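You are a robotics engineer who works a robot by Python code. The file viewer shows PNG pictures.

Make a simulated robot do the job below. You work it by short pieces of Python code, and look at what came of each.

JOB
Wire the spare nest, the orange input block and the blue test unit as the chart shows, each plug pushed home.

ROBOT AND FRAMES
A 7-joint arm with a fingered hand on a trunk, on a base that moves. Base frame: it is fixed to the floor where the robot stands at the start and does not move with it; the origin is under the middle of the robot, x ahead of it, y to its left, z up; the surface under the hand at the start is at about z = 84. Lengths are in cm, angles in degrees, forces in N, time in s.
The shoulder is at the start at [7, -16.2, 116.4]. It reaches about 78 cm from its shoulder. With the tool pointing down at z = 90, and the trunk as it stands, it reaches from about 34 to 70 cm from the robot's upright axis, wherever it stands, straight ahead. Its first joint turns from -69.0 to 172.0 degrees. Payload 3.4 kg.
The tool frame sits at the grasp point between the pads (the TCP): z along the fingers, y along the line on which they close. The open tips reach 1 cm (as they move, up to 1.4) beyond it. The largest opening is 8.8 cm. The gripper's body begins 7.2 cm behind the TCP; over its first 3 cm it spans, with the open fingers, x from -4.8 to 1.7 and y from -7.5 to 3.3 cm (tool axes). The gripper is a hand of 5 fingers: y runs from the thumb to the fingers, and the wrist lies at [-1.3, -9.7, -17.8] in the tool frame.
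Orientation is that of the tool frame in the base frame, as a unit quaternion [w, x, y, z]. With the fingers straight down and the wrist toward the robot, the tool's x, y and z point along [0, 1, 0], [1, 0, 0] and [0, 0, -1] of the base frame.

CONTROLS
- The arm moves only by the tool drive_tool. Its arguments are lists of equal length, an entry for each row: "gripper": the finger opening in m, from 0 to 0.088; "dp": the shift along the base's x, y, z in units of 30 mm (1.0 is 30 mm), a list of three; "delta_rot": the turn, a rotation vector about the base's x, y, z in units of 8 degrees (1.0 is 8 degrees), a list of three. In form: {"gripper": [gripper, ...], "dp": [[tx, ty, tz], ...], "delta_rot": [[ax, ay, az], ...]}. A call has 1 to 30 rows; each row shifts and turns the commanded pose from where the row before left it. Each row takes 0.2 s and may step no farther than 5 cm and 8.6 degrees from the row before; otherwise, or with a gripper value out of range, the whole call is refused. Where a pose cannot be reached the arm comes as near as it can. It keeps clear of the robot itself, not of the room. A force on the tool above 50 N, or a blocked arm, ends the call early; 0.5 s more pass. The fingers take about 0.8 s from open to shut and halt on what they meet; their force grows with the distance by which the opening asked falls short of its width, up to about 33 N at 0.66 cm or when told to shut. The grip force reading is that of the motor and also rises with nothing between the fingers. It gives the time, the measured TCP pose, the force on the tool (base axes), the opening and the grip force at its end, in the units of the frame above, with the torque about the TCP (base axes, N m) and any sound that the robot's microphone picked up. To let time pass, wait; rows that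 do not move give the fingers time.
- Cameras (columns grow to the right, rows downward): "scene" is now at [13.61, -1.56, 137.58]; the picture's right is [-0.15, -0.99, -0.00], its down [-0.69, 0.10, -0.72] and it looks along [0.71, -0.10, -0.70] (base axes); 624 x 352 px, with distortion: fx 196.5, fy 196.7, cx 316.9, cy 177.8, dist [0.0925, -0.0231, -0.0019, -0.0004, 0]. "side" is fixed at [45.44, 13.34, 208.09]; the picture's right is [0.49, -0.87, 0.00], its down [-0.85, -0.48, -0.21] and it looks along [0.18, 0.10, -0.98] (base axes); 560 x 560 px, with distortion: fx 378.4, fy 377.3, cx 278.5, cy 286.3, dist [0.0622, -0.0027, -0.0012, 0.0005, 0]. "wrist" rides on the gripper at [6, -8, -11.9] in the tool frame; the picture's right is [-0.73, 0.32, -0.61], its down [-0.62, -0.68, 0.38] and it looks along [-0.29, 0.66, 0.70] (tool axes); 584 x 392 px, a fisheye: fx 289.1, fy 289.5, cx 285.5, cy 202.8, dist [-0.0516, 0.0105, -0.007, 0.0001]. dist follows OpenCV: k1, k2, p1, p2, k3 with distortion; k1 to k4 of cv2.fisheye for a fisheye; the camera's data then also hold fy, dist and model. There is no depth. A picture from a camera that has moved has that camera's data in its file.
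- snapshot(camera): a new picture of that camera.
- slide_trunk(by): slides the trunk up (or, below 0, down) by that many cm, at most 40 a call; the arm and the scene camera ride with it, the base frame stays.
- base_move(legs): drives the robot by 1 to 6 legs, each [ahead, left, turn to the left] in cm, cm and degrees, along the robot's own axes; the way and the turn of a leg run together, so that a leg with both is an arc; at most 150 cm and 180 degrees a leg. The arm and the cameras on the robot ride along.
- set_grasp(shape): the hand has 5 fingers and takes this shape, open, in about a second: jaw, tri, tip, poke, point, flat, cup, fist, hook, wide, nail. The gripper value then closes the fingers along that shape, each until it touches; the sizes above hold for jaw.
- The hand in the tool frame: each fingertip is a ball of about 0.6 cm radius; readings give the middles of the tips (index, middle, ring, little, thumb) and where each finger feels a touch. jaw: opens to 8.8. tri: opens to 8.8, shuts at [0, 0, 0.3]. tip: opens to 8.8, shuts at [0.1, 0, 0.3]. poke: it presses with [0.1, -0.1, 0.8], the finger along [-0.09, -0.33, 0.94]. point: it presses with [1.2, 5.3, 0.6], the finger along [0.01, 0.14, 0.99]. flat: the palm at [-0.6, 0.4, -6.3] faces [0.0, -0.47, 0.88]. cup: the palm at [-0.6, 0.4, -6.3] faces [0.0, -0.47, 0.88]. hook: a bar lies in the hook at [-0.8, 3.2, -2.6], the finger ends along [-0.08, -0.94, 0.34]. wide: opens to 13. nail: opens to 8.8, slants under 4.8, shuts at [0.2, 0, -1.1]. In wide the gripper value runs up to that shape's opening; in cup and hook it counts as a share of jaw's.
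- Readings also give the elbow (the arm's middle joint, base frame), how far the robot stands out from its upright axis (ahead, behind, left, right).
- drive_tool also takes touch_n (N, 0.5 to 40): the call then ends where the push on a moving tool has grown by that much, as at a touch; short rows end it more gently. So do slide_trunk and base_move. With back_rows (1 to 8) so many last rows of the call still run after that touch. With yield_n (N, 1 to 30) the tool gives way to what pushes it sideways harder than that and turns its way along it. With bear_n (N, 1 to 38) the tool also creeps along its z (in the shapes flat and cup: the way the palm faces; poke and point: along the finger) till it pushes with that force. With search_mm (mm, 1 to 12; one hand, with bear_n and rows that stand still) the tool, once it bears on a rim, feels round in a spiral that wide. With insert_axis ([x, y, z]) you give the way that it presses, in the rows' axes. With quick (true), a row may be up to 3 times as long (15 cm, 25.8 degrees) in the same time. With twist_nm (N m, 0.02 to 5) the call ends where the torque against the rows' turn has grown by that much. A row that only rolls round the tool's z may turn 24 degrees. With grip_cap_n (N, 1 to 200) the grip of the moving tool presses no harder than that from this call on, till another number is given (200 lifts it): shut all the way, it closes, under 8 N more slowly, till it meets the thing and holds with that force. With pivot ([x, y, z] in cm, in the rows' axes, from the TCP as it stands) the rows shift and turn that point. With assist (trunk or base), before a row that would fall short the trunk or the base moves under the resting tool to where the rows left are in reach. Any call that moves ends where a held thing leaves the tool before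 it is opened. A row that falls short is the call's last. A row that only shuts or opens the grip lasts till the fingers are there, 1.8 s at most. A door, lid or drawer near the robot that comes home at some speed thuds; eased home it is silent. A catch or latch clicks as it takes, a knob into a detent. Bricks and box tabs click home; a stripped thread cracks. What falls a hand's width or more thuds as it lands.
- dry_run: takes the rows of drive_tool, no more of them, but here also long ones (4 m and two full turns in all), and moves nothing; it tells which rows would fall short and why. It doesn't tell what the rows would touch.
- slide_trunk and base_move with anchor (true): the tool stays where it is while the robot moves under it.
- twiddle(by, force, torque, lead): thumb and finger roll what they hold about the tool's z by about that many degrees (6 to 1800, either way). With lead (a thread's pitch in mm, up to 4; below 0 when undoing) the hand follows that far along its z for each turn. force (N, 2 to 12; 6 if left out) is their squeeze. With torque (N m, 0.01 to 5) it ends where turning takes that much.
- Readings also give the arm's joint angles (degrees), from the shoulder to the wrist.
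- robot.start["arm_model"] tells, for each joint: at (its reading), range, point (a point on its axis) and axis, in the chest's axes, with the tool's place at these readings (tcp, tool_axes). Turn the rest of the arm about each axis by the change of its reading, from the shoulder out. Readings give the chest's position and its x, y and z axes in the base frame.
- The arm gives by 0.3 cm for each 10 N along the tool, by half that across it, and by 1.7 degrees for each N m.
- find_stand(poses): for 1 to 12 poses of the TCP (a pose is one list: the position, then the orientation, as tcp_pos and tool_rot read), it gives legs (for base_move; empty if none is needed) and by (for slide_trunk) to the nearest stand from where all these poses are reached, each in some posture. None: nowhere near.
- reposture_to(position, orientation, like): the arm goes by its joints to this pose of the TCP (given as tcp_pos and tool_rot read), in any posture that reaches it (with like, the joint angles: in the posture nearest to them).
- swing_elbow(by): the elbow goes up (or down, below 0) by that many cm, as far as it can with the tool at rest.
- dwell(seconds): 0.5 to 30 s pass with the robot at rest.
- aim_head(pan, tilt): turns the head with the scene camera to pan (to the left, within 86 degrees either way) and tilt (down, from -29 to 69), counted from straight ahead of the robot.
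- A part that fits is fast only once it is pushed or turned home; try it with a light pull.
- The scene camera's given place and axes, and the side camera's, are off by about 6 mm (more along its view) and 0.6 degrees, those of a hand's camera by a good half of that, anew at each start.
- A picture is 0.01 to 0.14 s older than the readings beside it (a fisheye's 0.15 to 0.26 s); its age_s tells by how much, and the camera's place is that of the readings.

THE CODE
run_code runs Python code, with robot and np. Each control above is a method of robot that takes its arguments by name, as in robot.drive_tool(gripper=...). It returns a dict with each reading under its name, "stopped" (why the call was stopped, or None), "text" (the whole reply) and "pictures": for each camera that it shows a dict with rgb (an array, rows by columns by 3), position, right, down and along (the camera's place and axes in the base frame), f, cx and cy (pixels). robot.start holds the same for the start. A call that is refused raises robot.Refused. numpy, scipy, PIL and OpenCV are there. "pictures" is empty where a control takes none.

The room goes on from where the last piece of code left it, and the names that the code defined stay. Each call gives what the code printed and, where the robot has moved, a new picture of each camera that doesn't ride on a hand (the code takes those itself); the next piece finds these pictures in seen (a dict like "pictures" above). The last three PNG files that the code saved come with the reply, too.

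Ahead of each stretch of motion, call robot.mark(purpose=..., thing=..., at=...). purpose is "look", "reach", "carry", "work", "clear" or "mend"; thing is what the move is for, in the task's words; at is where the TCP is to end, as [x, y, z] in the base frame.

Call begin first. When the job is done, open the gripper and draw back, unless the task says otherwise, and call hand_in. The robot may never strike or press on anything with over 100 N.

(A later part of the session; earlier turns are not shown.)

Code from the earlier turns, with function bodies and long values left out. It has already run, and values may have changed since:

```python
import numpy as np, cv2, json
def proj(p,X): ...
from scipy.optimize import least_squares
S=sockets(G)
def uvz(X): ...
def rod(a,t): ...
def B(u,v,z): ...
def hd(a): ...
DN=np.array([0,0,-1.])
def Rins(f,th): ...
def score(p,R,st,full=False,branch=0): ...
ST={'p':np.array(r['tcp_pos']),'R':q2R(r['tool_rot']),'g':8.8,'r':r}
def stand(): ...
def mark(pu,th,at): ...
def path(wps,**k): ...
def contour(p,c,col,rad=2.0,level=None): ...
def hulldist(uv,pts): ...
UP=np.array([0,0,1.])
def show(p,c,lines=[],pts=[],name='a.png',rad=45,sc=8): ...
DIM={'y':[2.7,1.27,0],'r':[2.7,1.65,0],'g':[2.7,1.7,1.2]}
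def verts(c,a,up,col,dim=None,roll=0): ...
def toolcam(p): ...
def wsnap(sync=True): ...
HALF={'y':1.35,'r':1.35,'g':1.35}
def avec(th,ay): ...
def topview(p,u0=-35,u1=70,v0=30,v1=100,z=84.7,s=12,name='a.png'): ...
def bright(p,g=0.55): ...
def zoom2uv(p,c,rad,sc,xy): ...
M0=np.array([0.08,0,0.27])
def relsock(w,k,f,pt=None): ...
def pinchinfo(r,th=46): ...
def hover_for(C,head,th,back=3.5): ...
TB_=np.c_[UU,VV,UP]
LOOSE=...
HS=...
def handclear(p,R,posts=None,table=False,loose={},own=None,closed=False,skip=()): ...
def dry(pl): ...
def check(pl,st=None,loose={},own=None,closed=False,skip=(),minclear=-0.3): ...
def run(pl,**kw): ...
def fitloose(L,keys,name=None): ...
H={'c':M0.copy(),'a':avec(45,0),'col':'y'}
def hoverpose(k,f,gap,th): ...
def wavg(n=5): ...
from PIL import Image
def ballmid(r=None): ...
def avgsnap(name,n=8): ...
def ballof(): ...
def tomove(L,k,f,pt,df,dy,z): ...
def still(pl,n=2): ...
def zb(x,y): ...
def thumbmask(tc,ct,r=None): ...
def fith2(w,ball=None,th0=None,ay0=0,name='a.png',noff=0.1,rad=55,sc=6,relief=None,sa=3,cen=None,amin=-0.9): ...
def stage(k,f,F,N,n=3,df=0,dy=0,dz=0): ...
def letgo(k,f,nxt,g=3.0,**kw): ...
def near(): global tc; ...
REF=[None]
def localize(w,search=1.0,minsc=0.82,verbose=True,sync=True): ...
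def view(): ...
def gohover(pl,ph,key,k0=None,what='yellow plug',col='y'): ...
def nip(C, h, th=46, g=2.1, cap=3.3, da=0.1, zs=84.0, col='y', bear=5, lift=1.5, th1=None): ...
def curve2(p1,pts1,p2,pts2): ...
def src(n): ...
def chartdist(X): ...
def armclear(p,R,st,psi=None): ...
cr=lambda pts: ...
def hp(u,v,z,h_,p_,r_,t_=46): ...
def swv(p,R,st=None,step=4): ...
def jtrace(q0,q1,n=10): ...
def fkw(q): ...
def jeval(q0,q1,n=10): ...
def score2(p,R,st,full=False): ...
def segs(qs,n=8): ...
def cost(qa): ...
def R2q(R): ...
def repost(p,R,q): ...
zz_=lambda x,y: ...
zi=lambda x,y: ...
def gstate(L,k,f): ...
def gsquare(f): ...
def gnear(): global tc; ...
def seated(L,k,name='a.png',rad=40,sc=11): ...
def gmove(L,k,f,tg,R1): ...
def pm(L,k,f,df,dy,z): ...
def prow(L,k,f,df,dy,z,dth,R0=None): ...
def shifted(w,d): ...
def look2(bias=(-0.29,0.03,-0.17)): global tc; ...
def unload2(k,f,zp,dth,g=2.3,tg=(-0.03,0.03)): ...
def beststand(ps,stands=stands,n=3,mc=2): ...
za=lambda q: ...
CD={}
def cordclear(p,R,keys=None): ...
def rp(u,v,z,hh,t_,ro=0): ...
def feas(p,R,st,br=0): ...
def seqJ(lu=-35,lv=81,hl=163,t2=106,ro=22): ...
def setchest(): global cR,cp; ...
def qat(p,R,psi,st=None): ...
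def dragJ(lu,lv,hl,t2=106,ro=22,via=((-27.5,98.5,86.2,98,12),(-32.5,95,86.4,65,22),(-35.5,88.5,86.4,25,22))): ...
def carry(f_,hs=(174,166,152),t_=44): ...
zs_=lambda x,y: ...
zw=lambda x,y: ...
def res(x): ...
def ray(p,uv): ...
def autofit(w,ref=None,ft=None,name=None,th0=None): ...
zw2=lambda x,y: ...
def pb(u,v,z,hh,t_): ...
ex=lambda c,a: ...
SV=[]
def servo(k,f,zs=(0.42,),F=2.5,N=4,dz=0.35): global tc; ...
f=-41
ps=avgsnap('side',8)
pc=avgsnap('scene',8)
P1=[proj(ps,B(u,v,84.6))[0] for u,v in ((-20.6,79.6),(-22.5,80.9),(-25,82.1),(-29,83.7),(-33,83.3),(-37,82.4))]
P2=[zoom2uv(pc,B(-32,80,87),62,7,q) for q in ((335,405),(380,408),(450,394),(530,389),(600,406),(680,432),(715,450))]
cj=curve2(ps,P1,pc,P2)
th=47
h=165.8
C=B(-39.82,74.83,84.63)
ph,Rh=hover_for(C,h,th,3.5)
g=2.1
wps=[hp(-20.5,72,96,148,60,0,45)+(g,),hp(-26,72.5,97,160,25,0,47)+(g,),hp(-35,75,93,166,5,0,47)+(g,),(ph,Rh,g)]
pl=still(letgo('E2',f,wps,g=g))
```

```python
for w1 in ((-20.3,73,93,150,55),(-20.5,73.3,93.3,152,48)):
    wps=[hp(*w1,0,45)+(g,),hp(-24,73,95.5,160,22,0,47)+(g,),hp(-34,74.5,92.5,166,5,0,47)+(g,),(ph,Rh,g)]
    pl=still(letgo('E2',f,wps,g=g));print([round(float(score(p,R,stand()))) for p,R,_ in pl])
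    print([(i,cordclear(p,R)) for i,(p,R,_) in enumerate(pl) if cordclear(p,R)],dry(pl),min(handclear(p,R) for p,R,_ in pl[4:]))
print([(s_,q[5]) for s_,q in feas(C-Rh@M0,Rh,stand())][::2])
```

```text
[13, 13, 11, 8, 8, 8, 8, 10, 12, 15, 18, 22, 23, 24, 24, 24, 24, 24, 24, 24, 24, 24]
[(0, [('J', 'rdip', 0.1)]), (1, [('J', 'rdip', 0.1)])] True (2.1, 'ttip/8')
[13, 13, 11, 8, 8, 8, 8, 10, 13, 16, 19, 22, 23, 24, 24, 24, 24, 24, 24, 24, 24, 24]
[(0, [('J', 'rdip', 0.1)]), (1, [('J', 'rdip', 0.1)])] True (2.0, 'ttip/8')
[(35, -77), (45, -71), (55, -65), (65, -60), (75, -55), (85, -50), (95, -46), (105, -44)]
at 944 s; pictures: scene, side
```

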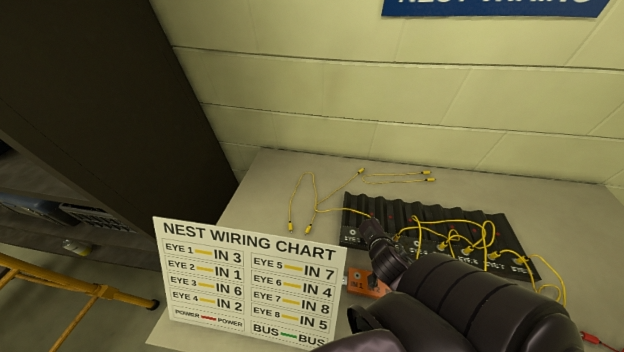

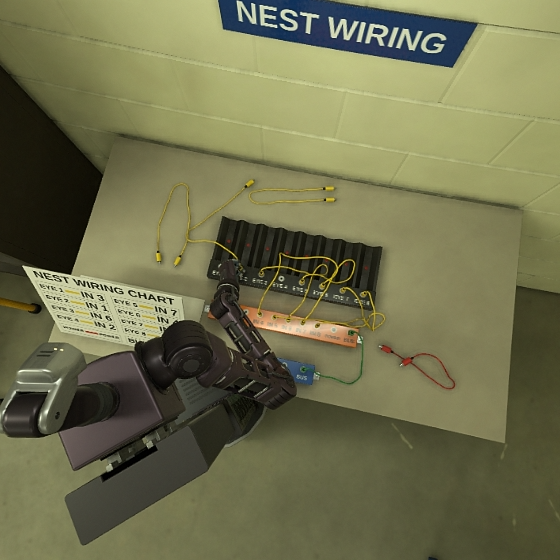

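```python
th=45;ph,Rh=hover_for(C,h,th,3.5)
wps=[hp(-20.3,73,93.2,150,54,0,45)+(g,),hp(-24,73,95.5,160,22,0,46)+(g,),hp(-34,74.5,92.5,166,5,0,46)+(g,),(ph,Rh,g)]
pl=still(letgo('E2',f,wps,g=g));assert dry(pl)
REF[0]=None;L,C,h=gohover(pl,ph,'K2',k0='E2')
Image.fromarray(cv2.resize(L['rgb'],None,fx=2,fy=2,interpolation=cv2.INTER_CUBIC)).save('c.png')
```

```text
t 945.7 uvz [-19.24  73.24  92.14] err [ 0.02 -0.35  0.3 ] [ 0.15 -0.23 -0.23] F [-0.1, 0.1, -0.9] open 2.0 0.0 q [-42.  24.  11. 141. -10. -62.  -5.] stop None
   | joints allow a turn about the tool's z of: [20.0, -90.0]
t 950.1 uvz [-38.4   77.21  87.83] err [-0.06 -0.3   0.59] [-0.15 -0.08 -0.03] F [-0.5, 0.4, 0.0] open 1.97 0.1 q [ 20.  43. -26.  68. 106. -71. -34.] stop None
   | mean force: [0.15, -0.03, -0.17]
   | joints allow a turn about the tool's z of: [150.0, -20.0]
no rings
[-39.51  74.56  84.63] 166.0176388641703 0.23027742961121378
at 950 s; pictures: scene, side, a.png, c.png
```

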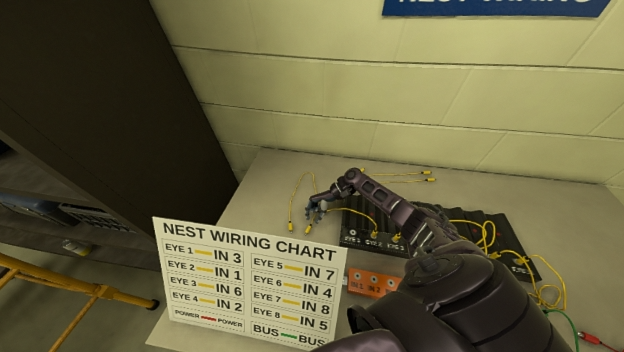

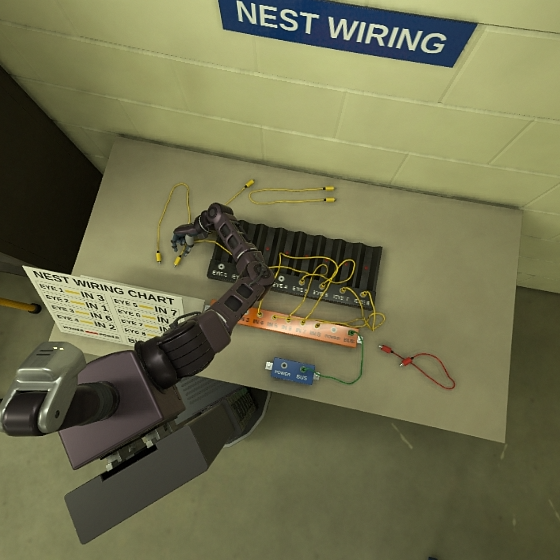

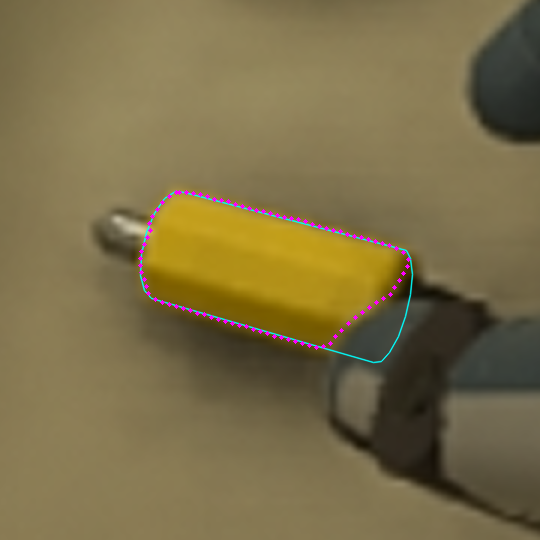

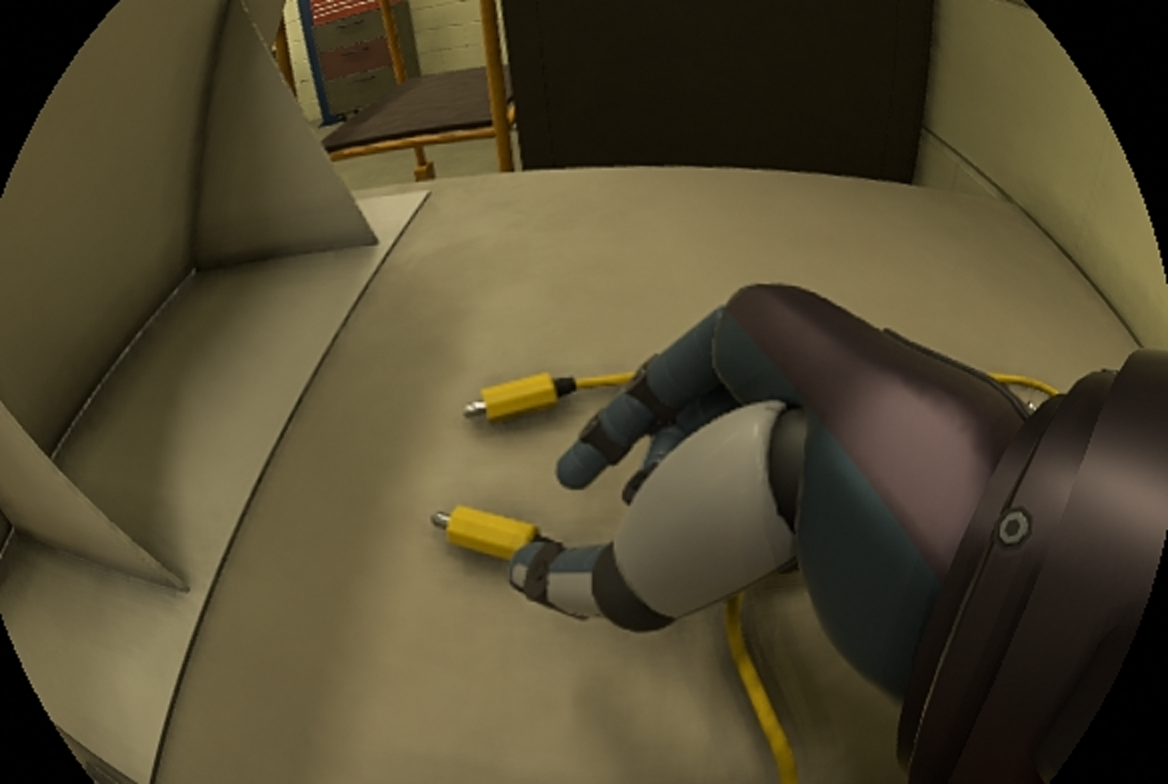

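```python
H['col']='y';r=nip(C,h,th=45,g=2.1,cap=3.7,da=0.2,lift=0.8)
L=wavg(3);tc=toolcam(L);show(bright(tc,0.7),M0+avec(46,0)*1.2,[],[],'b.png',rad=55,sc=8)
Href=(H['c'].copy(),H['a'].copy());print(Href);ok,c,a,s=autofit(L,th0=0.1,name='a.png');print(ok,s.x,s.cost)
```

```text
t 951.4 uvz [-39.07  75.11  85.47] err [ 0.21 -0.36  0.36] [-0.   -0.08 -0.19] F [0.0, -0.4, -0.6] open 1.97 0.2 q [ 18.  41. -26.  70. 104. -68. -35.] stop None
   | joints allow a turn about the tool's z of: [150.0, -20.0]
no rings
refit [0.06 0.03 0.  ]
off: along 0.17 side -0.28 height 1.28 head 0.0 fit 0.26
t 953.4 uvz [-39.45  75.05  84.95] err [ 0.19 -0.23  0.34] [ 0.16 -0.07 -0.38] F [-0.9, 0.1, 4.9] open 0.97 4.3 q [ 18.  40. -27.  68. 104. -68. -36.] stop None
   | mean force: [0.36, 0.24, 4.96]
   | touch: [[-0.12, 0.93, 0.59], -, -, -, [-0.05, -0.92, 0.5]]
   | joints allow a turn about the tool's z of: [150.0, -20.0]
   index centre f 0.12 y 1.14 a 0.06 contact-centre f 0.25 y -0.21 a 0.02
   thumb centre f -0.04 y -1.03 a -0.07 contact-centre f 0.30 y 0.11 a 0.14
expected c [ 0.15 -0.17  0.59]
t 954.5 uvz [-39.4   74.75  85.71] err [-0.22 -0.21 -0.03] [-0.29  0.11  0.14] F [0.5, 0.1, 0.4] open 0.98 3.2 q [ 18.  40. -27.  70. 104. -68. -34.] stop None
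   | mean force: [-0.1, 0.52, -0.21]
   | touch: [[0.01, 0.72, 0.34], -, -, -, [-0.02, -0.73, 0.3]]
   | joints allow a turn about the tool's z of: [150.0, -20.0]
   index centre f 0.08 y 1.07 a -0.06 contact-centre f 0.01 y -0.35 a 0.06
   thumb centre f 0.13 y -1.18 a -0.03 contact-centre f -0.04 y 0.45 a -0.02
(array([ 0.15, -0.17,  0.59]), array([ 0.71, -0.01,  0.71]))
True [-8.47 -0.   -0.07 -0.06  0.1   1.36] 8.305414705681505
at 955 s; pictures: scene, side, b.png, a.png
```

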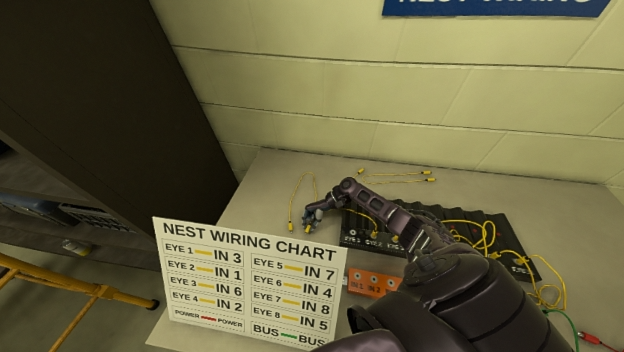

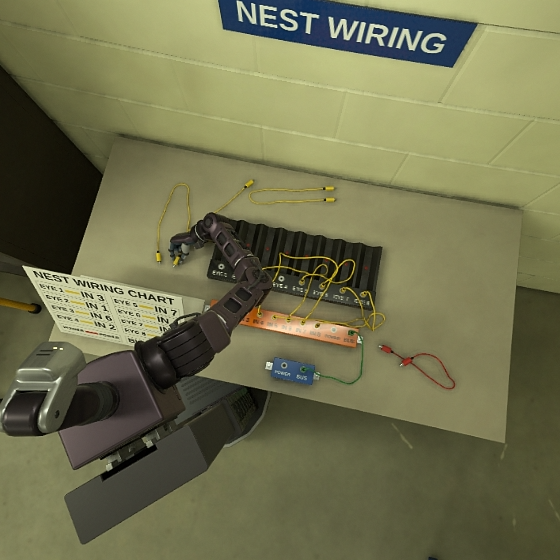

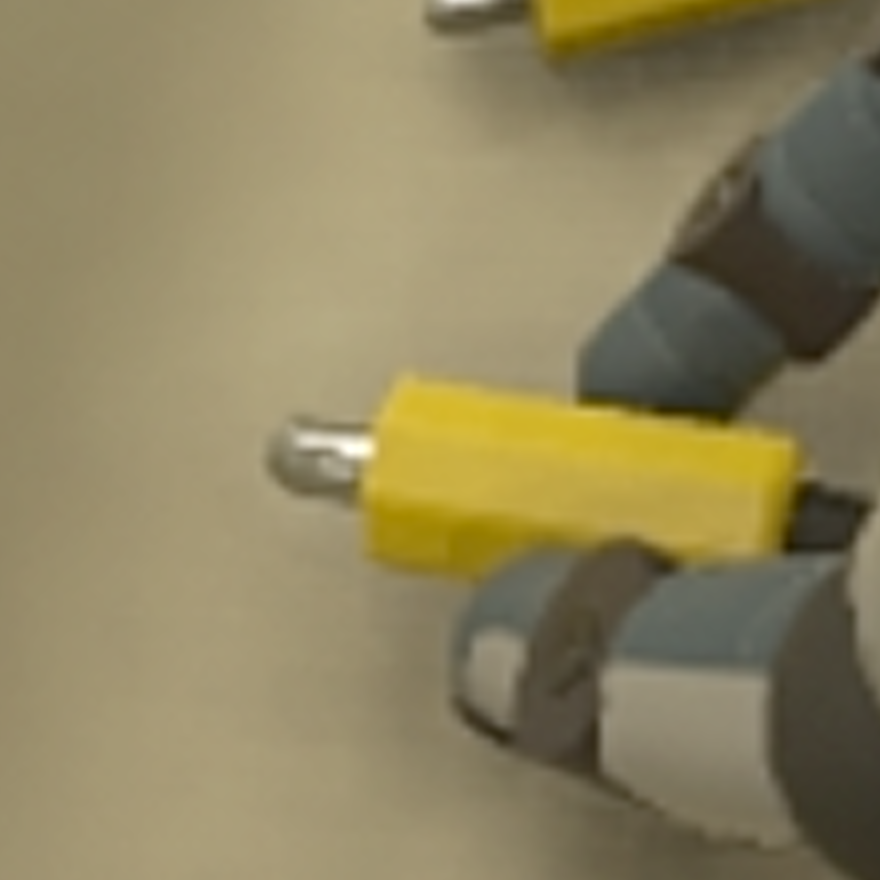

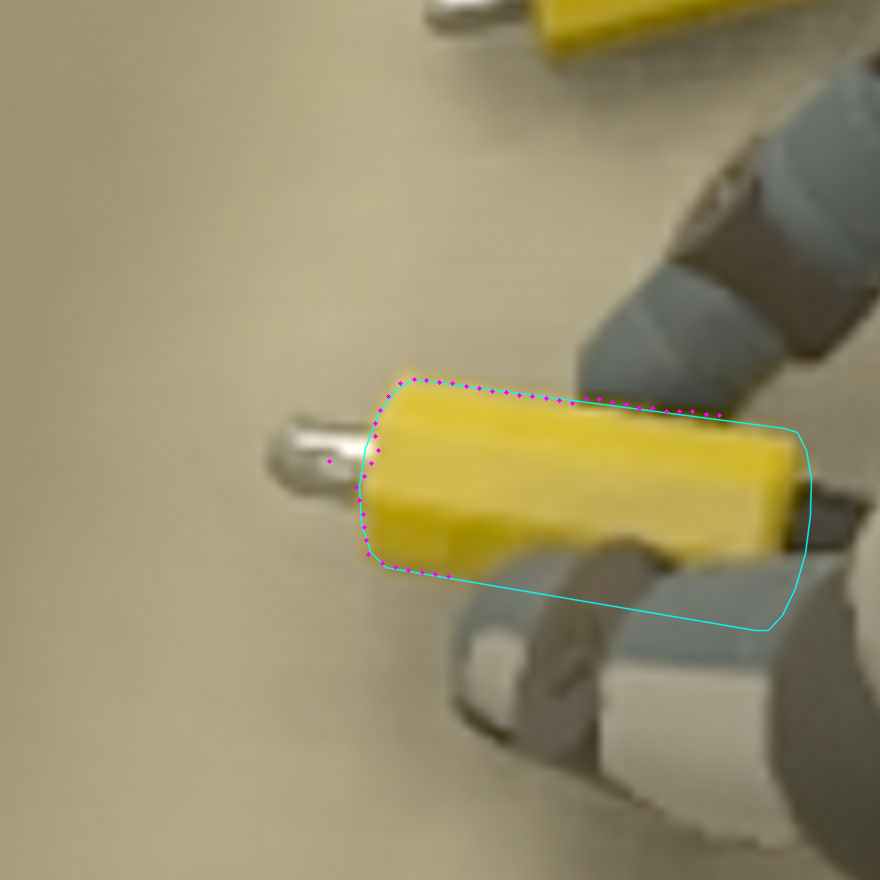

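```python
x=fith2(L,ball=zb(304,457),th0=48,ay0=-3,name='a.png',noff=0.05,sa=5);Href=(H['c'].copy(),H['a'].copy())
ok,c,a,s=autofit(L,th0=0.1);print(ok,s.x,c+a*2.02-ballof())
k='E1'
for f,th in ((-25,44),(-30,42),(-32,40)):
    ph,Rh=hoverpose(k,f,0.8,th)
    wps=[hp(-37,73.5,87.3,163,3,0,45)+(0,),hp(-30,72.3,89.3,156,8,0,44)+(0,),hp(-25,72.5,90.3,152,25,0,43)+(0,),hp(-24,74,91.2,f+181,58,0,th)+(0,),(ph+[0,0,0.4],Rh,0),(ph,Rh,0)]
    pl=still(path(wps,blend=1.5,w=8.4,v=3.5),1);X=(ph+HS[:,:3]@Rh.T)@TB_
    print(f,len(pl),dry(pl),armclear(ph,Rh,stand(),45),(chartdist(X)-HS[:,3]).min().round(1),min(handclear(p,R,closed=True) for p,R,_ in pl[2:]),[(s_,q[3],q[5]) for s_,q in feas(ph,Rh,stand())][::5])
    print([(i,cordclear(p,R)) for i,(p,R,_) in enumerate(pl) if cordclear(p,R)])
print([round(float((p+R@ballof())[2]-87.16),1) for p,R,_ in pl])
```

```text
in hand c [ 0.13 -0.07  0.5 ] theta 46.7 ay -7.0 W 1.33 cost 2.0 along 0.24
True [-2.14  0.04 -0.01 -0.01  0.02  1.33] [-0.06  0.02  0.05]
-25 16 True 0.9 1.9 (1.7, 'ttip/2') [(-20, 133, -55), (5, 133, -51), (29, 133, -51), (55, 133, -58), (80, 133, -67), (105, 133, -78)]
[]
-30 16 True -0.1 1.4 (1.6, 'wrist/7') [(-20, 134, -56), (5, 134, -54), (29, 134, -57), (55, 134, -64), (80, 134, -72)]
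[]
-32 16 True -0.3 1.3 (1.5, 'wrist/7') [(-20, 134, -58), (5, 134, -57), (29, 134, -60), (55, 134, -65), (80, 134, -73)]
[]
[-1.1, -0.1, 0.8, 1.6, 2.0, 2.2, 2.2, 2.2, 2.2, 2.2, 2.0, 1.7, 1.6, 1.5, 1.0, 1.0]
at 955 s; pictures: scene, side, a.png
```

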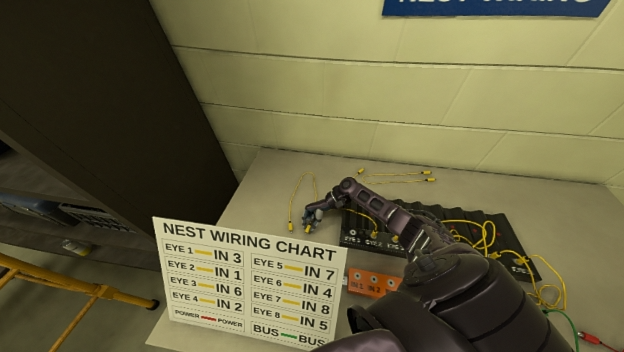

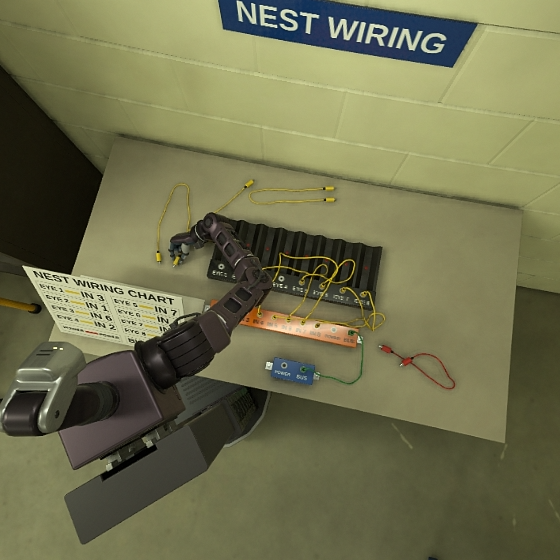

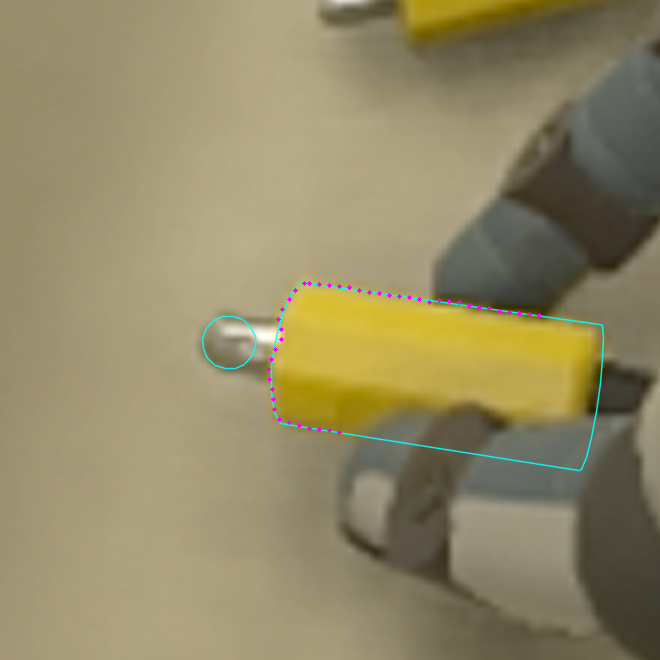

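```python
BIAS=[np.zeros(3)]
_wsnap0=wsnap
def wsnap(sync=True):
    q=dict(_wsnap0(False));q['t']=q['t']+BIAS[0];q['position']=q['position']+BIAS[0]
    if sync: ST['p'],ST['R']=q['t'].copy(),q['Rt'].copy()
    return q
def Rsq(f,th,tilt):
    R=Rins(f,th);y=R[:,1];return rod(np.cross(DN,y),np.radians(tilt))@R      # tilt>0 squares a plug with ay<0
def servo(k,f,zs=(0.42,),F=2.5,N=4,dz=0.35):
    global tc
    for i,z in enumerate(tuple(zs)+(None,)):
        r=ST['r']
        if r['opening']<0.3: print('plug gone');return None
        L=localize(wsnap(False),verbose=True,minsc=0.75);ok,c,a,s=autofit(L);SV.append((L,r))
        if i==0: REF[0]=L
        if not ok: print('fit bad',s.cost,s.x);return L
        H['c'],H['a']=c,a;d=relsock(L,k,f,ballof());aw=L['Rt']@a
        print('t',r['t'],'pivot %.1f lean f %.0f y %.0f'%(s.x[0],-np.degrees(np.arcsin(aw@hd(f))),-np.degrees(np.arcsin(aw@hd(f+90)))),'ball',d,'cost %.1f'%s.cost)
        if z is None and np.hypot(*d[:2])<0.3:
            far=np.hypot(*d[:2])>0.1
            if far: run([(tomove(L,k,f,ballof(),0,0,d[2]-0.08),ST['R'],0)],grip_cap_n=N)
            stage(k,f,F,N,dz=dz+max(0,d[2]-0.45),df=0 if far else -d[0],dy=0 if far else -d[1]);return view()
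        run([(tomove(L,k,f,ballof(),0,0,z or 0.35),ST['R'],0)]*2,grip_cap_n=N)
    return near()
f,th=-29,44;Rh=Rsq(f,th,5);print('plug axis',uvz(Rh@H['a']),uvz(Rins(f,th)@H['a']))
ph=S[k]+[0,0,1.1]-Rh@ballof()+hd(f)*0.15
wps=[hp(-37,73.5,87.3,163,3,0,45)+(0,),hp(-30,72.3,89.3,156,8,0,44)+(0,),hp(-24.5,72.5,90.3,152,25,0,44)+(0,),hp(-23.6,74,91.2,f+181,58,0,th)+(0,),(ph+[0,0,0.4],Rh,0),(ph,Rh,0)]
pl=still(path(wps,blend=1.5,w=8.4,v=3.5),1)
cl=[float((chartdist((p+HS[:,:3]@R.T)@TB_)-HS[:,3]).min().round(1)) for p,R,_ in pl+[(ph-[0,0,2.2],Rh,0)]];print(cl,armclear(ph,Rh,stand(),45),min(handclear(p,R,closed=True) for p,R,_ in pl[2:]))
assert dry(pl) and min(cl)>2.0
REF[0]=None;BIAS[0]=B(-0.3,0.08,0)+[0,0,-0.24];SV=[]
mark('carry','yellow plug to EYE1',ph)
r=run(pl,grip_cap_n=3.9)
L=servo(k,f)
for i,(w_,r_) in enumerate(SV[-2:]): autofit(w_,ft=r_['fingertips'],name='bc'[i]+'.png')
```

```text
plug axis [ 0.01 -0.06 -1.  ] [ 0.08 -0.1  -0.99]
[8.2, 7.6, 7.1, 6.7, 6.7, 7.6, 8.5, 8.0, 7.0, 6.2, 5.5, 4.7, 3.9, 3.1, 2.3, 2.0, 2.0, 1.9] 1.2 (1.7, 'ttip/2')
Traceback (most recent call last):
  File "code525", line 30, in <module>
    assert dry(pl) and min(cl)>2.0
           ^^^^^^^^^^^^^^^^^^^^^^^
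AssertionError
at 955 s; pictures: scene, side
```

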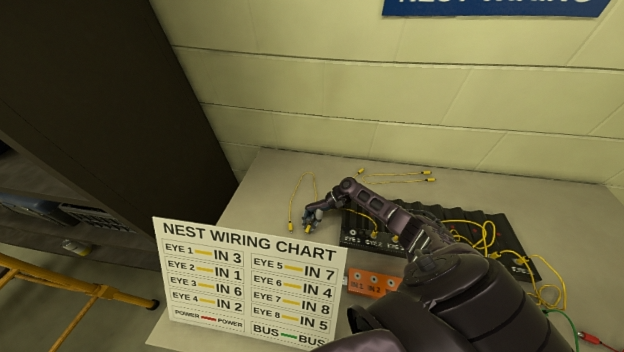

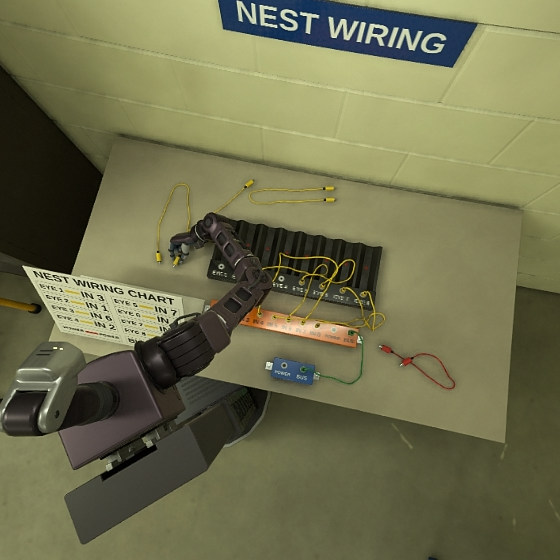

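```python
f,th=-26,44;Rh=Rsq(f,th,5.5)
ph=S[k]+[0,0,1.1]-Rh@ballof()+hd(f)*0.15
wps=[hp(-37,73.5,87.3,163,3,0,45)+(0,),hp(-30,72.3,89.3,156,8,0,44)+(0,),hp(-24.5,72.5,90.3,153,25,0,44)+(0,),hp(-23.6,74,91.2,f+180,58,0,th)+(0,),(ph+[0,0,0.4],Rh,0),(ph,Rh,0)]
pl=still(path(wps,blend=1.5,w=8.4,v=3.5),1)
cl=[float((chartdist((p+HS[:,:3]@R.T)@TB_)-HS[:,3]).min().round(1)) for p,R,_ in pl+[(ph-[0,0,2.2],Rh,0)]];print(cl,armclear(ph,Rh,stand(),45),min(handclear(p,R,closed=True) for p,R,_ in pl[2:]))
assert dry(pl) and min(cl)>2.2
REF[0]=None;BIAS[0]=B(-0.3,0.08,0)+[0,0,-0.24];SV=[]
mark('carry','yellow plug to EYE1',ph)
r=run(pl,grip_cap_n=3.9)
L=servo(k,f)
for i,(w_,r_) in enumerate(SV[-2:]): autofit(w_,ft=r_['fingertips'],name='bc'[i]+'.png')
```

```text
[8.2, 7.6, 7.0, 6.6, 7.0, 8.1, 8.7, 7.7, 6.8, 6.1, 5.4, 4.7, 3.6, 2.8, 2.5, 2.5, 2.4] 2.1 (1.7, 'ttip/2')
t 958.8 uvz [-24.46  75.23  90.64] err [ 0.01 -0.09 -0.09] [-0.28 -0.03 -0.07] F [0.3, -0.5, 0.4] open 0.98 3.2 q [-38.  34.  -3. 133. -24. -49.   6.] stop None
   | touch: [[-0.01, 0.68, 0.36], -, -, -, [-0.03, -0.69, 0.34]]
   | joints allow a turn about the tool's z of: [30.0, -90.0]
rings ['E1'] letters 0 shift uvz [-0.09 -0.04 -0.08] rot [ 0.01  0.01 -0.  ] rms px 0.03
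t 958.8 pivot 21.9 lean f 24 y 3 ball [-0.76  0.15  0.86] cost 4.2
t 959.5 uvz [-23.92  75.67  90.16] err [-0.06 -0.49  0.29] [ 0.05  0.03 -0.03] F [-0.4, 0.2, -0.2] open 0.97 3.3 q [-38.  34.  -2. 132. -23. -48.   7.] stop None
   | touch: [[0.0, 0.71, 0.37], -, -, -, [-0.04, -0.69, 0.26]]
   | joints allow a turn about the tool's z of: [30.0, -90.0]
rings ['E1'] letters 5 shift uvz [-0.07  0.22 -0.04] rot [-0.03 -0.03 -0.02] rms px 0.12
t 959.5 pivot 23.0 lean f 25 y 3 ball [ 0.07 -0.03  0.39] cost 4.9
t 960.7 uvz [-23.88  75.6   89.57] err [-0.15 -0.53  0.11] [-0.04  0.1   0.1 ] F [0.4, -0.5, 0.8] open 0.98 3.0 q [-38.  34.  -2. 131. -24. -47.   7.] stop None
   | mean force: [0.55, -0.06, 2.15]
   | touch: [[-0.04, 0.69, 0.37], -, -, -, [-0.03, -0.63, 0.32]]
   | joints allow a turn about the tool's z of: [30.0, -90.0]
   index centre f 0.20 y 1.09 a 0.10 contact-centre f -0.05 y -0.40 a -0.11
   thumb centre f 0.06 y -1.08 a -0.04 contact-centre f 0.06 y 0.45 a 0.00
rings [] letters 5 shift uvz [-0.11  0.18  0.05] rot [ 0.01 -0.    0.  ] rms px 0.09
F [0.55 0.03 2.15] pinch [0.93 0.25 2.04]
at 961 s; pictures: scene, side, a.png, b.png, c.png
```

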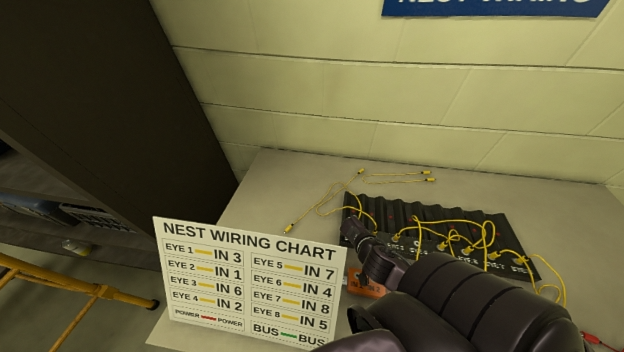

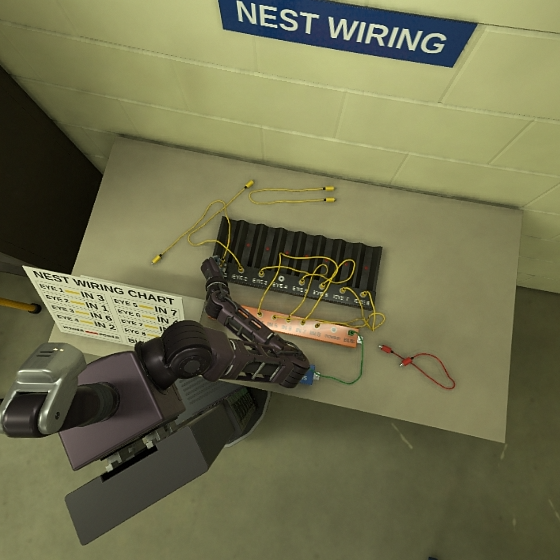

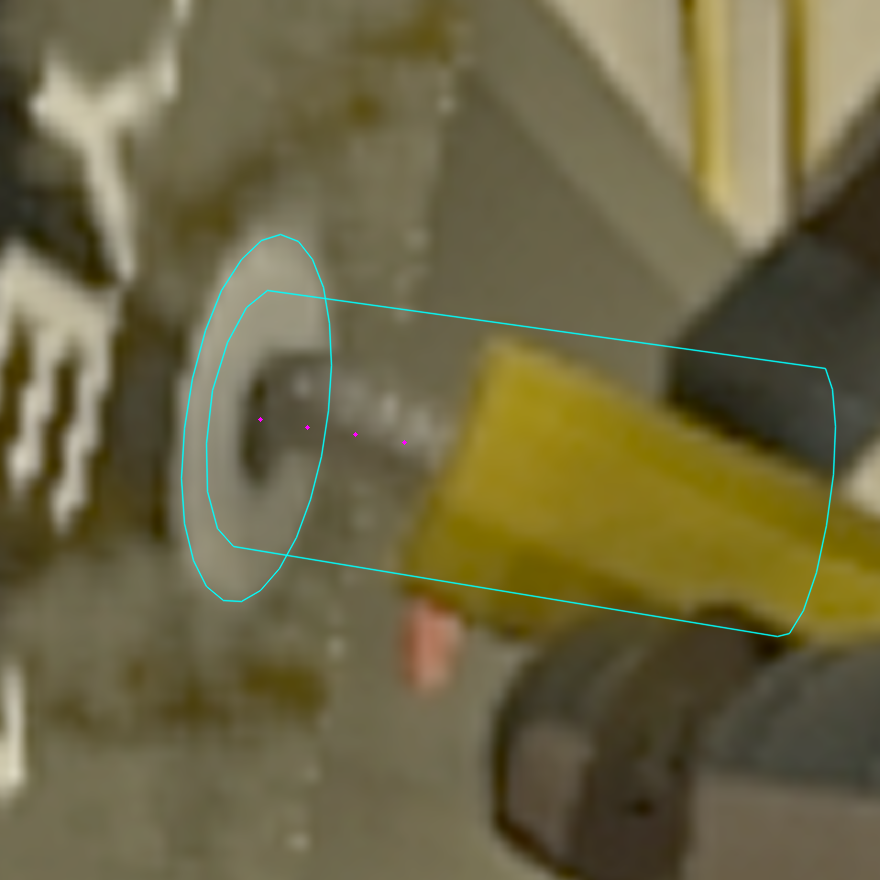

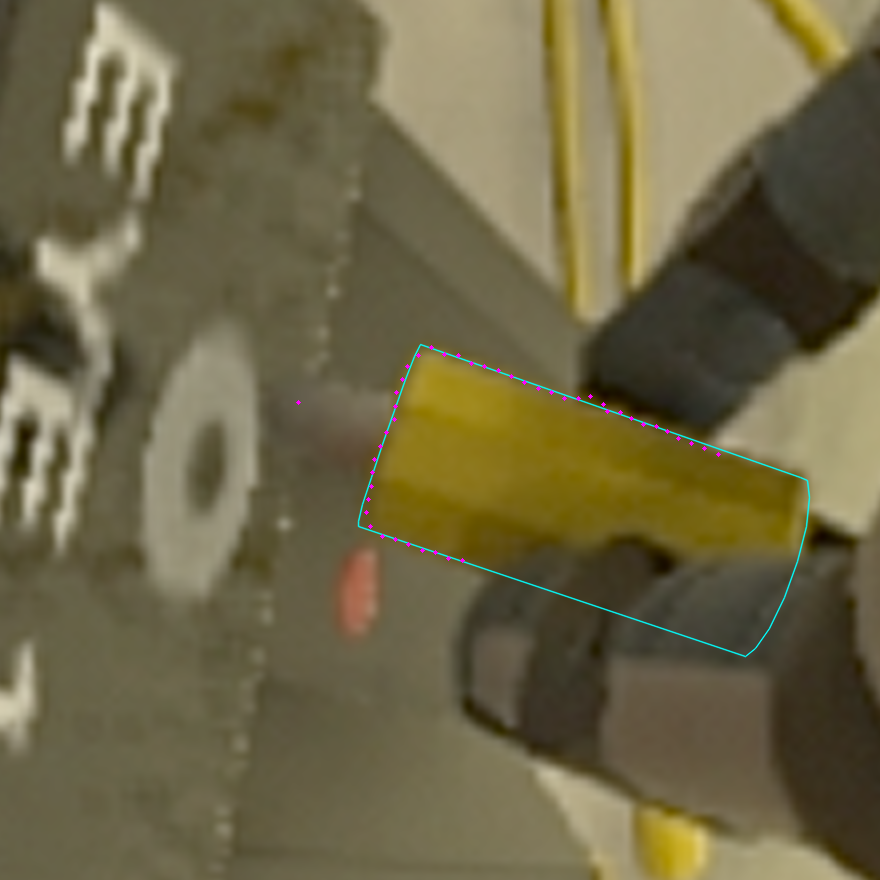

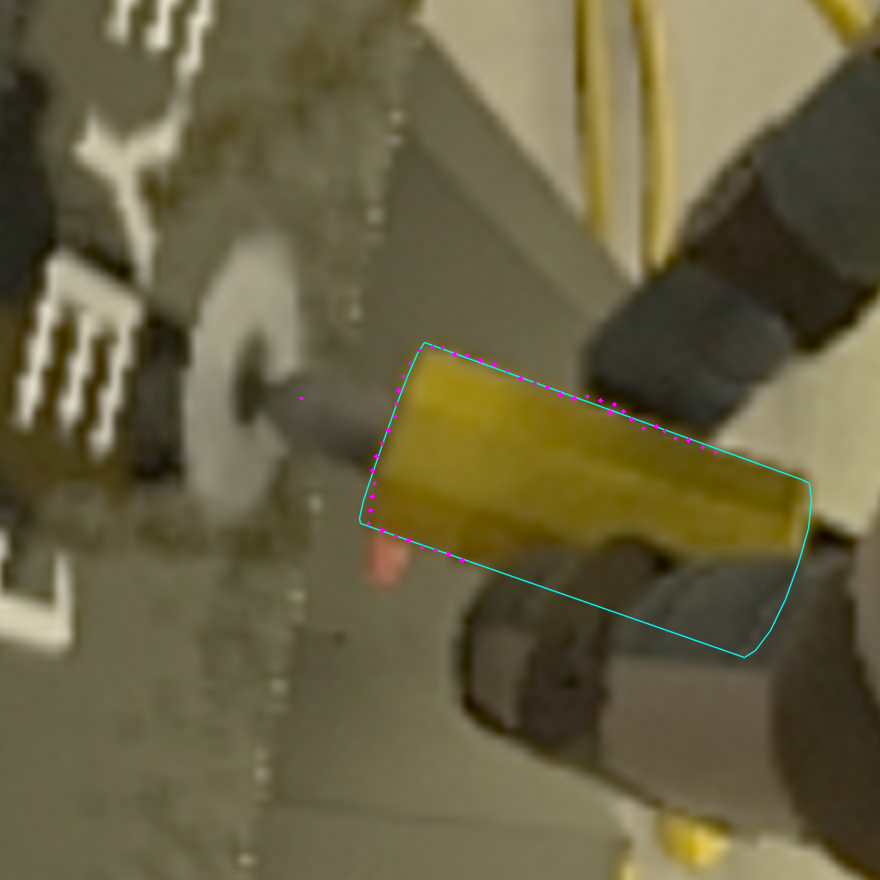

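```python
mark('work','yellow plug into EYE1',S['E1']+[0,0,1.8])
r=stage(k,f,3,4.2,n=3,df=-0.12,dy=-0.2,dz=0.12);L=view()
```

```text
t 962.0 uvz [-23.82  75.41  89.56] err [-0.17 -0.49  0.2 ] [ 0.1  -0.08 -0.06] F [1.5, -0.5, 2.8] open 0.78 2.8 q [-38.  34.  -2. 131. -24. -46.   7.] stop None
   | mean force: [0.57, 0.14, 2.19]
   | touch: [[-0.04, 0.67, 0.39], -, -, -, [-0.02, -0.65, 0.3]]
   | joints allow a turn about the tool's z of: [30.0, -90.0]
   index centre f 0.05 y 1.12 a 0.13 contact-centre f 0.12 y -0.45 a -0.13
   thumb centre f 0.01 y -1.15 a -0.08 contact-centre f 0.08 y 0.50 a 0.03
rings [] letters 5 shift uvz [-0.13  0.14  0.03] rot [0.02 0.   0.01] rms px 0.07
F [0.54 0.23 2.19] pinch [0.72 0.04 1.91]
at 962 s; pictures: scene, side, a.png
```

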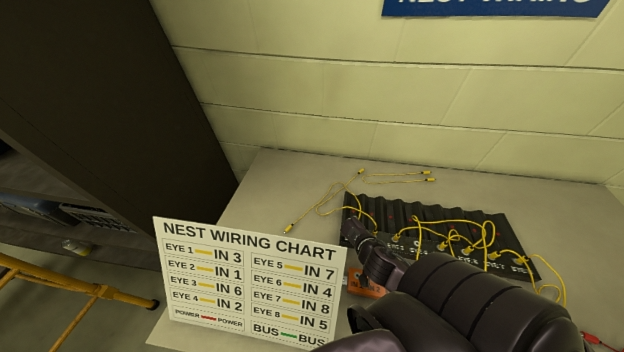

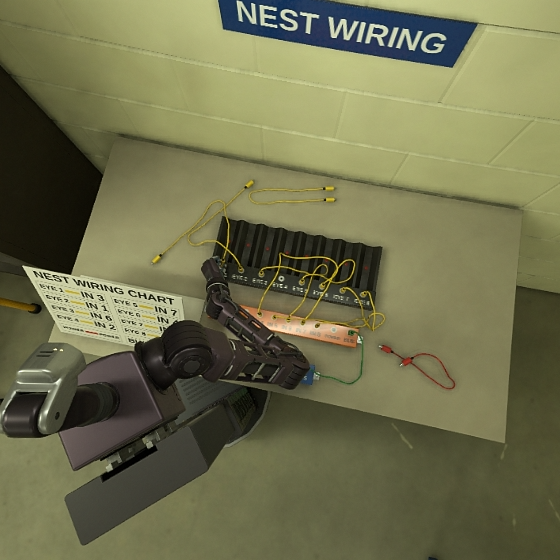

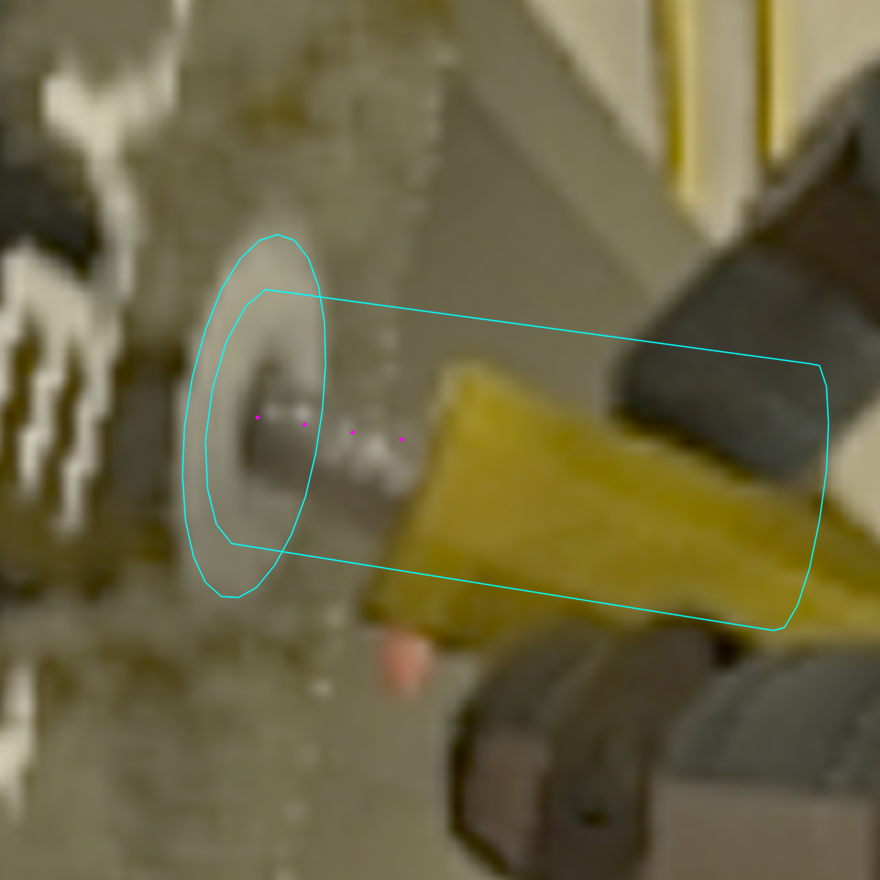

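```python
R=ST['R'];p0=ST['p'].copy()
r=run([(p0+hd(f)*s_+hd(f+90)*0.05*min(1,-s_*4),R,0) for s_ in (-0.2,-0.4,-0.58,-0.7,-0.7)],bear_n=3.2,insert_axis=[0,0,-1],grip_cap_n=4.3);pinchinfo(r,th);L=view()
ok,c,a,s=autofit(L,name='b.png');print(ok,s.x,uvz(L['Rt']@a))
```

```text
t 963.2 uvz [-24.11  74.87  89.55] err [-0.11 -0.55  0.2 ] [-0.14 -0.04  0.07] F [1.0, 0.0, 1.6] open 0.85 4.2 q [-38.  32.  -3. 131. -25. -47.   6.] stop None
   | touch: [[-0.08, 0.68, 0.42], -, -, -, [-0.03, -0.65, 0.32]]
   | joints allow a turn about the tool's z of: [30.0, -90.0]
   index centre f 0.05 y 1.12 a 0.13 contact-centre f 0.16 y -0.44 a -0.13
   thumb centre f -0.01 y -0.98 a -0.06 contact-centre f 0.13 y 0.33 a 0.02
rings [] letters 5 shift uvz [-0.03  0.22 -0.07] rot [-0.01 -0.01  0.02] rms px 0.05
F [0.99 0.15 1.6 ] pinch [0.08 0.16 1.81]
False [ 8.43  0.07 -0.01  0.04 -0.05  1.24] [-0.06 -0.18 -0.98]
at 963 s; pictures: scene, side, a.png, b.png
```

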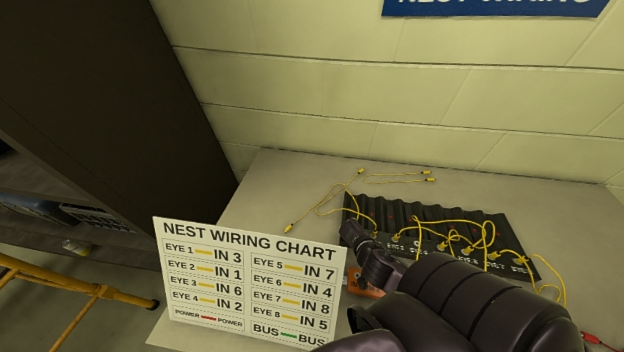

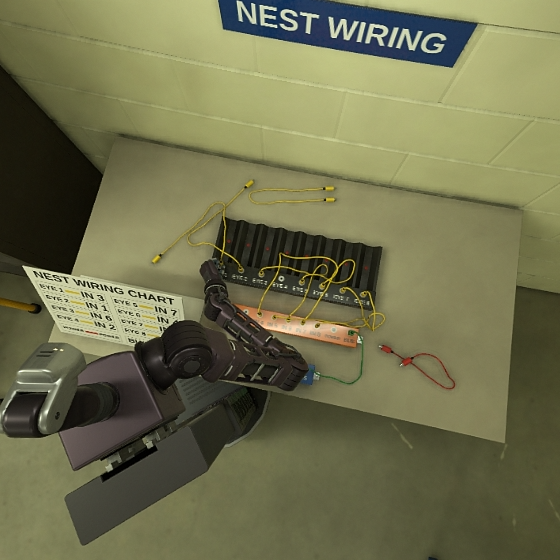

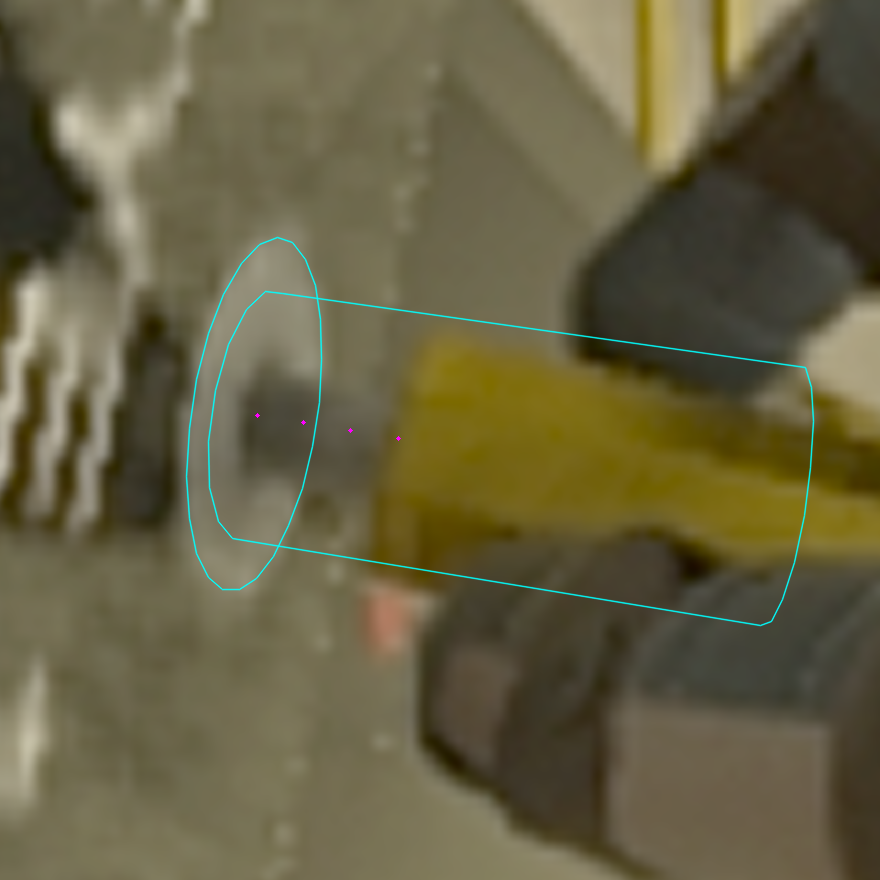

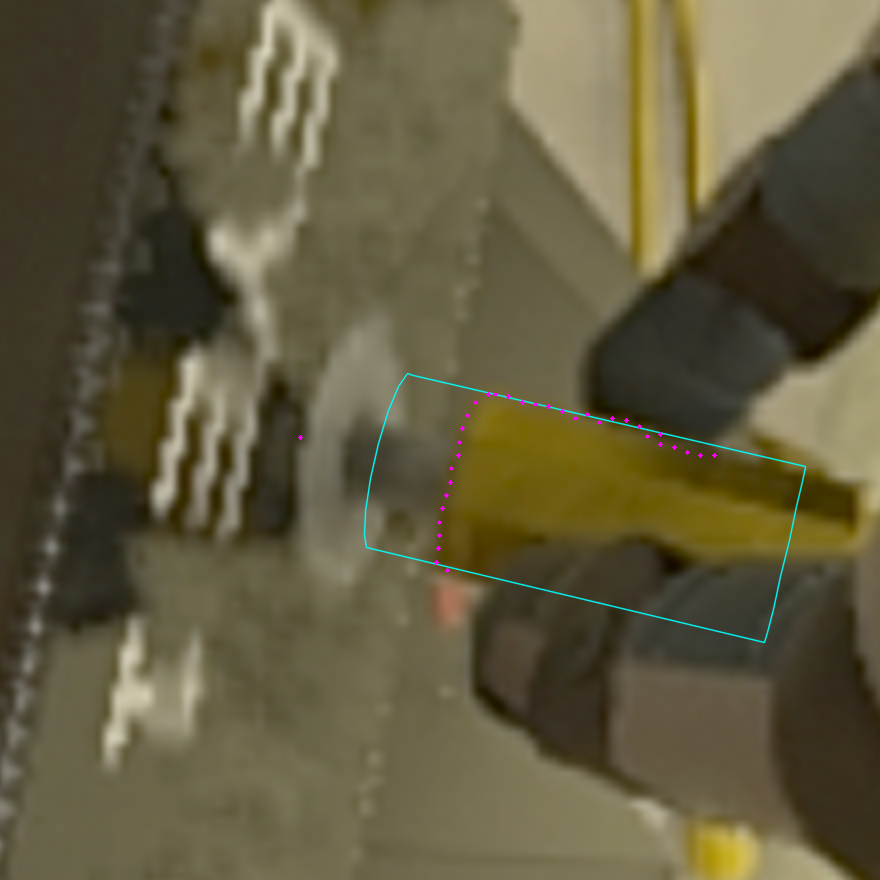

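```python
def sockfit(L,k,f,name='b.png',lf0=5,gap0=0.7,held=True):
    col=H['col'];tcx=toolcam(L);c0=S[k]+[0,0,gap0+HALF[col]];ct=contour(bright(L,0.7),c0,col,rad=2.0);ct=ct[thumbmask(tcx,ct)]
    e0,e1=proj(L,[S[k],S[k]+UP]);d_=e1-e0;zz=(ct-e0)@d_/(d_@d_);ct=ct[(zz>gap0-0.5)&(zz<gap0+1.6)]
    bm=L['t']+L['Rt']@ballmid();ax=L['Rt']@(np.array(ST['r']['fingertips'][0])-ST['r']['fingertips'][4]);ax/=np.linalg.norm(ax)
    def ps_(x):
        u=UP+hd(f)*np.tan(np.radians(x[0]))+hd(f+90)*np.tan(np.radians(x[1]));u/=np.linalg.norm(u);return S[k]+hd(f)*x[3]+hd(f+90)*x[4]+u*(x[2]+HALF[col]),u
    def V(x): c,u=ps_(x);return proj(L,verts(c,-u,hd(f),col,[DIM[col][0]+.05,x[5],DIM[col][2]]))
    def res(x):
        c,u=ps_(x);e=hulldist(V(x),ct)[0]/0.5;e=np.sign(e)*np.sqrt(1.5*np.log1p(e*e/1.5))*0.6;d=c-bm;d-=u*(d@u)
        return np.r_[e,x[3]/0.04,x[4]/0.04,(d@ax)/0.04 if held else (x[0]*0.85+x[1]*0.53)/3,(x[5]-DIM[col][1]-0.03)/0.05]
    s=least_squares(res,[lf0,0.1,gap0,.001,.001,DIM[col][1]],x_scale=[10,10,1,1,1,1]);x=s.x;c,u=ps_(x);d=c-bm;al=-d@u;d-=u*(d@u)
    print('lean f %.1f y %.1f gap %.2f | plug axis off pinch f %.2f y %.2f, centre ahead %.2f cost %.1f'%(x[0],x[1],x[2],d@hd(f),d@hd(f+90),al,s.cost))
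    if name: show(bright(L,0.55),S[k]+[0,0,1.5],[hulldist(V(x),ct)[1]],[ct],name,rad=45,sc=10)
    return c,-u,x
c,a,x=sockfit(L,k,f)
```

```text
lean f 18.4 y 5.4 gap 0.71 | plug axis off pinch f 0.46 y -0.00, centre ahead -0.31 cost 2.2
at 963 s; pictures: b.png
```

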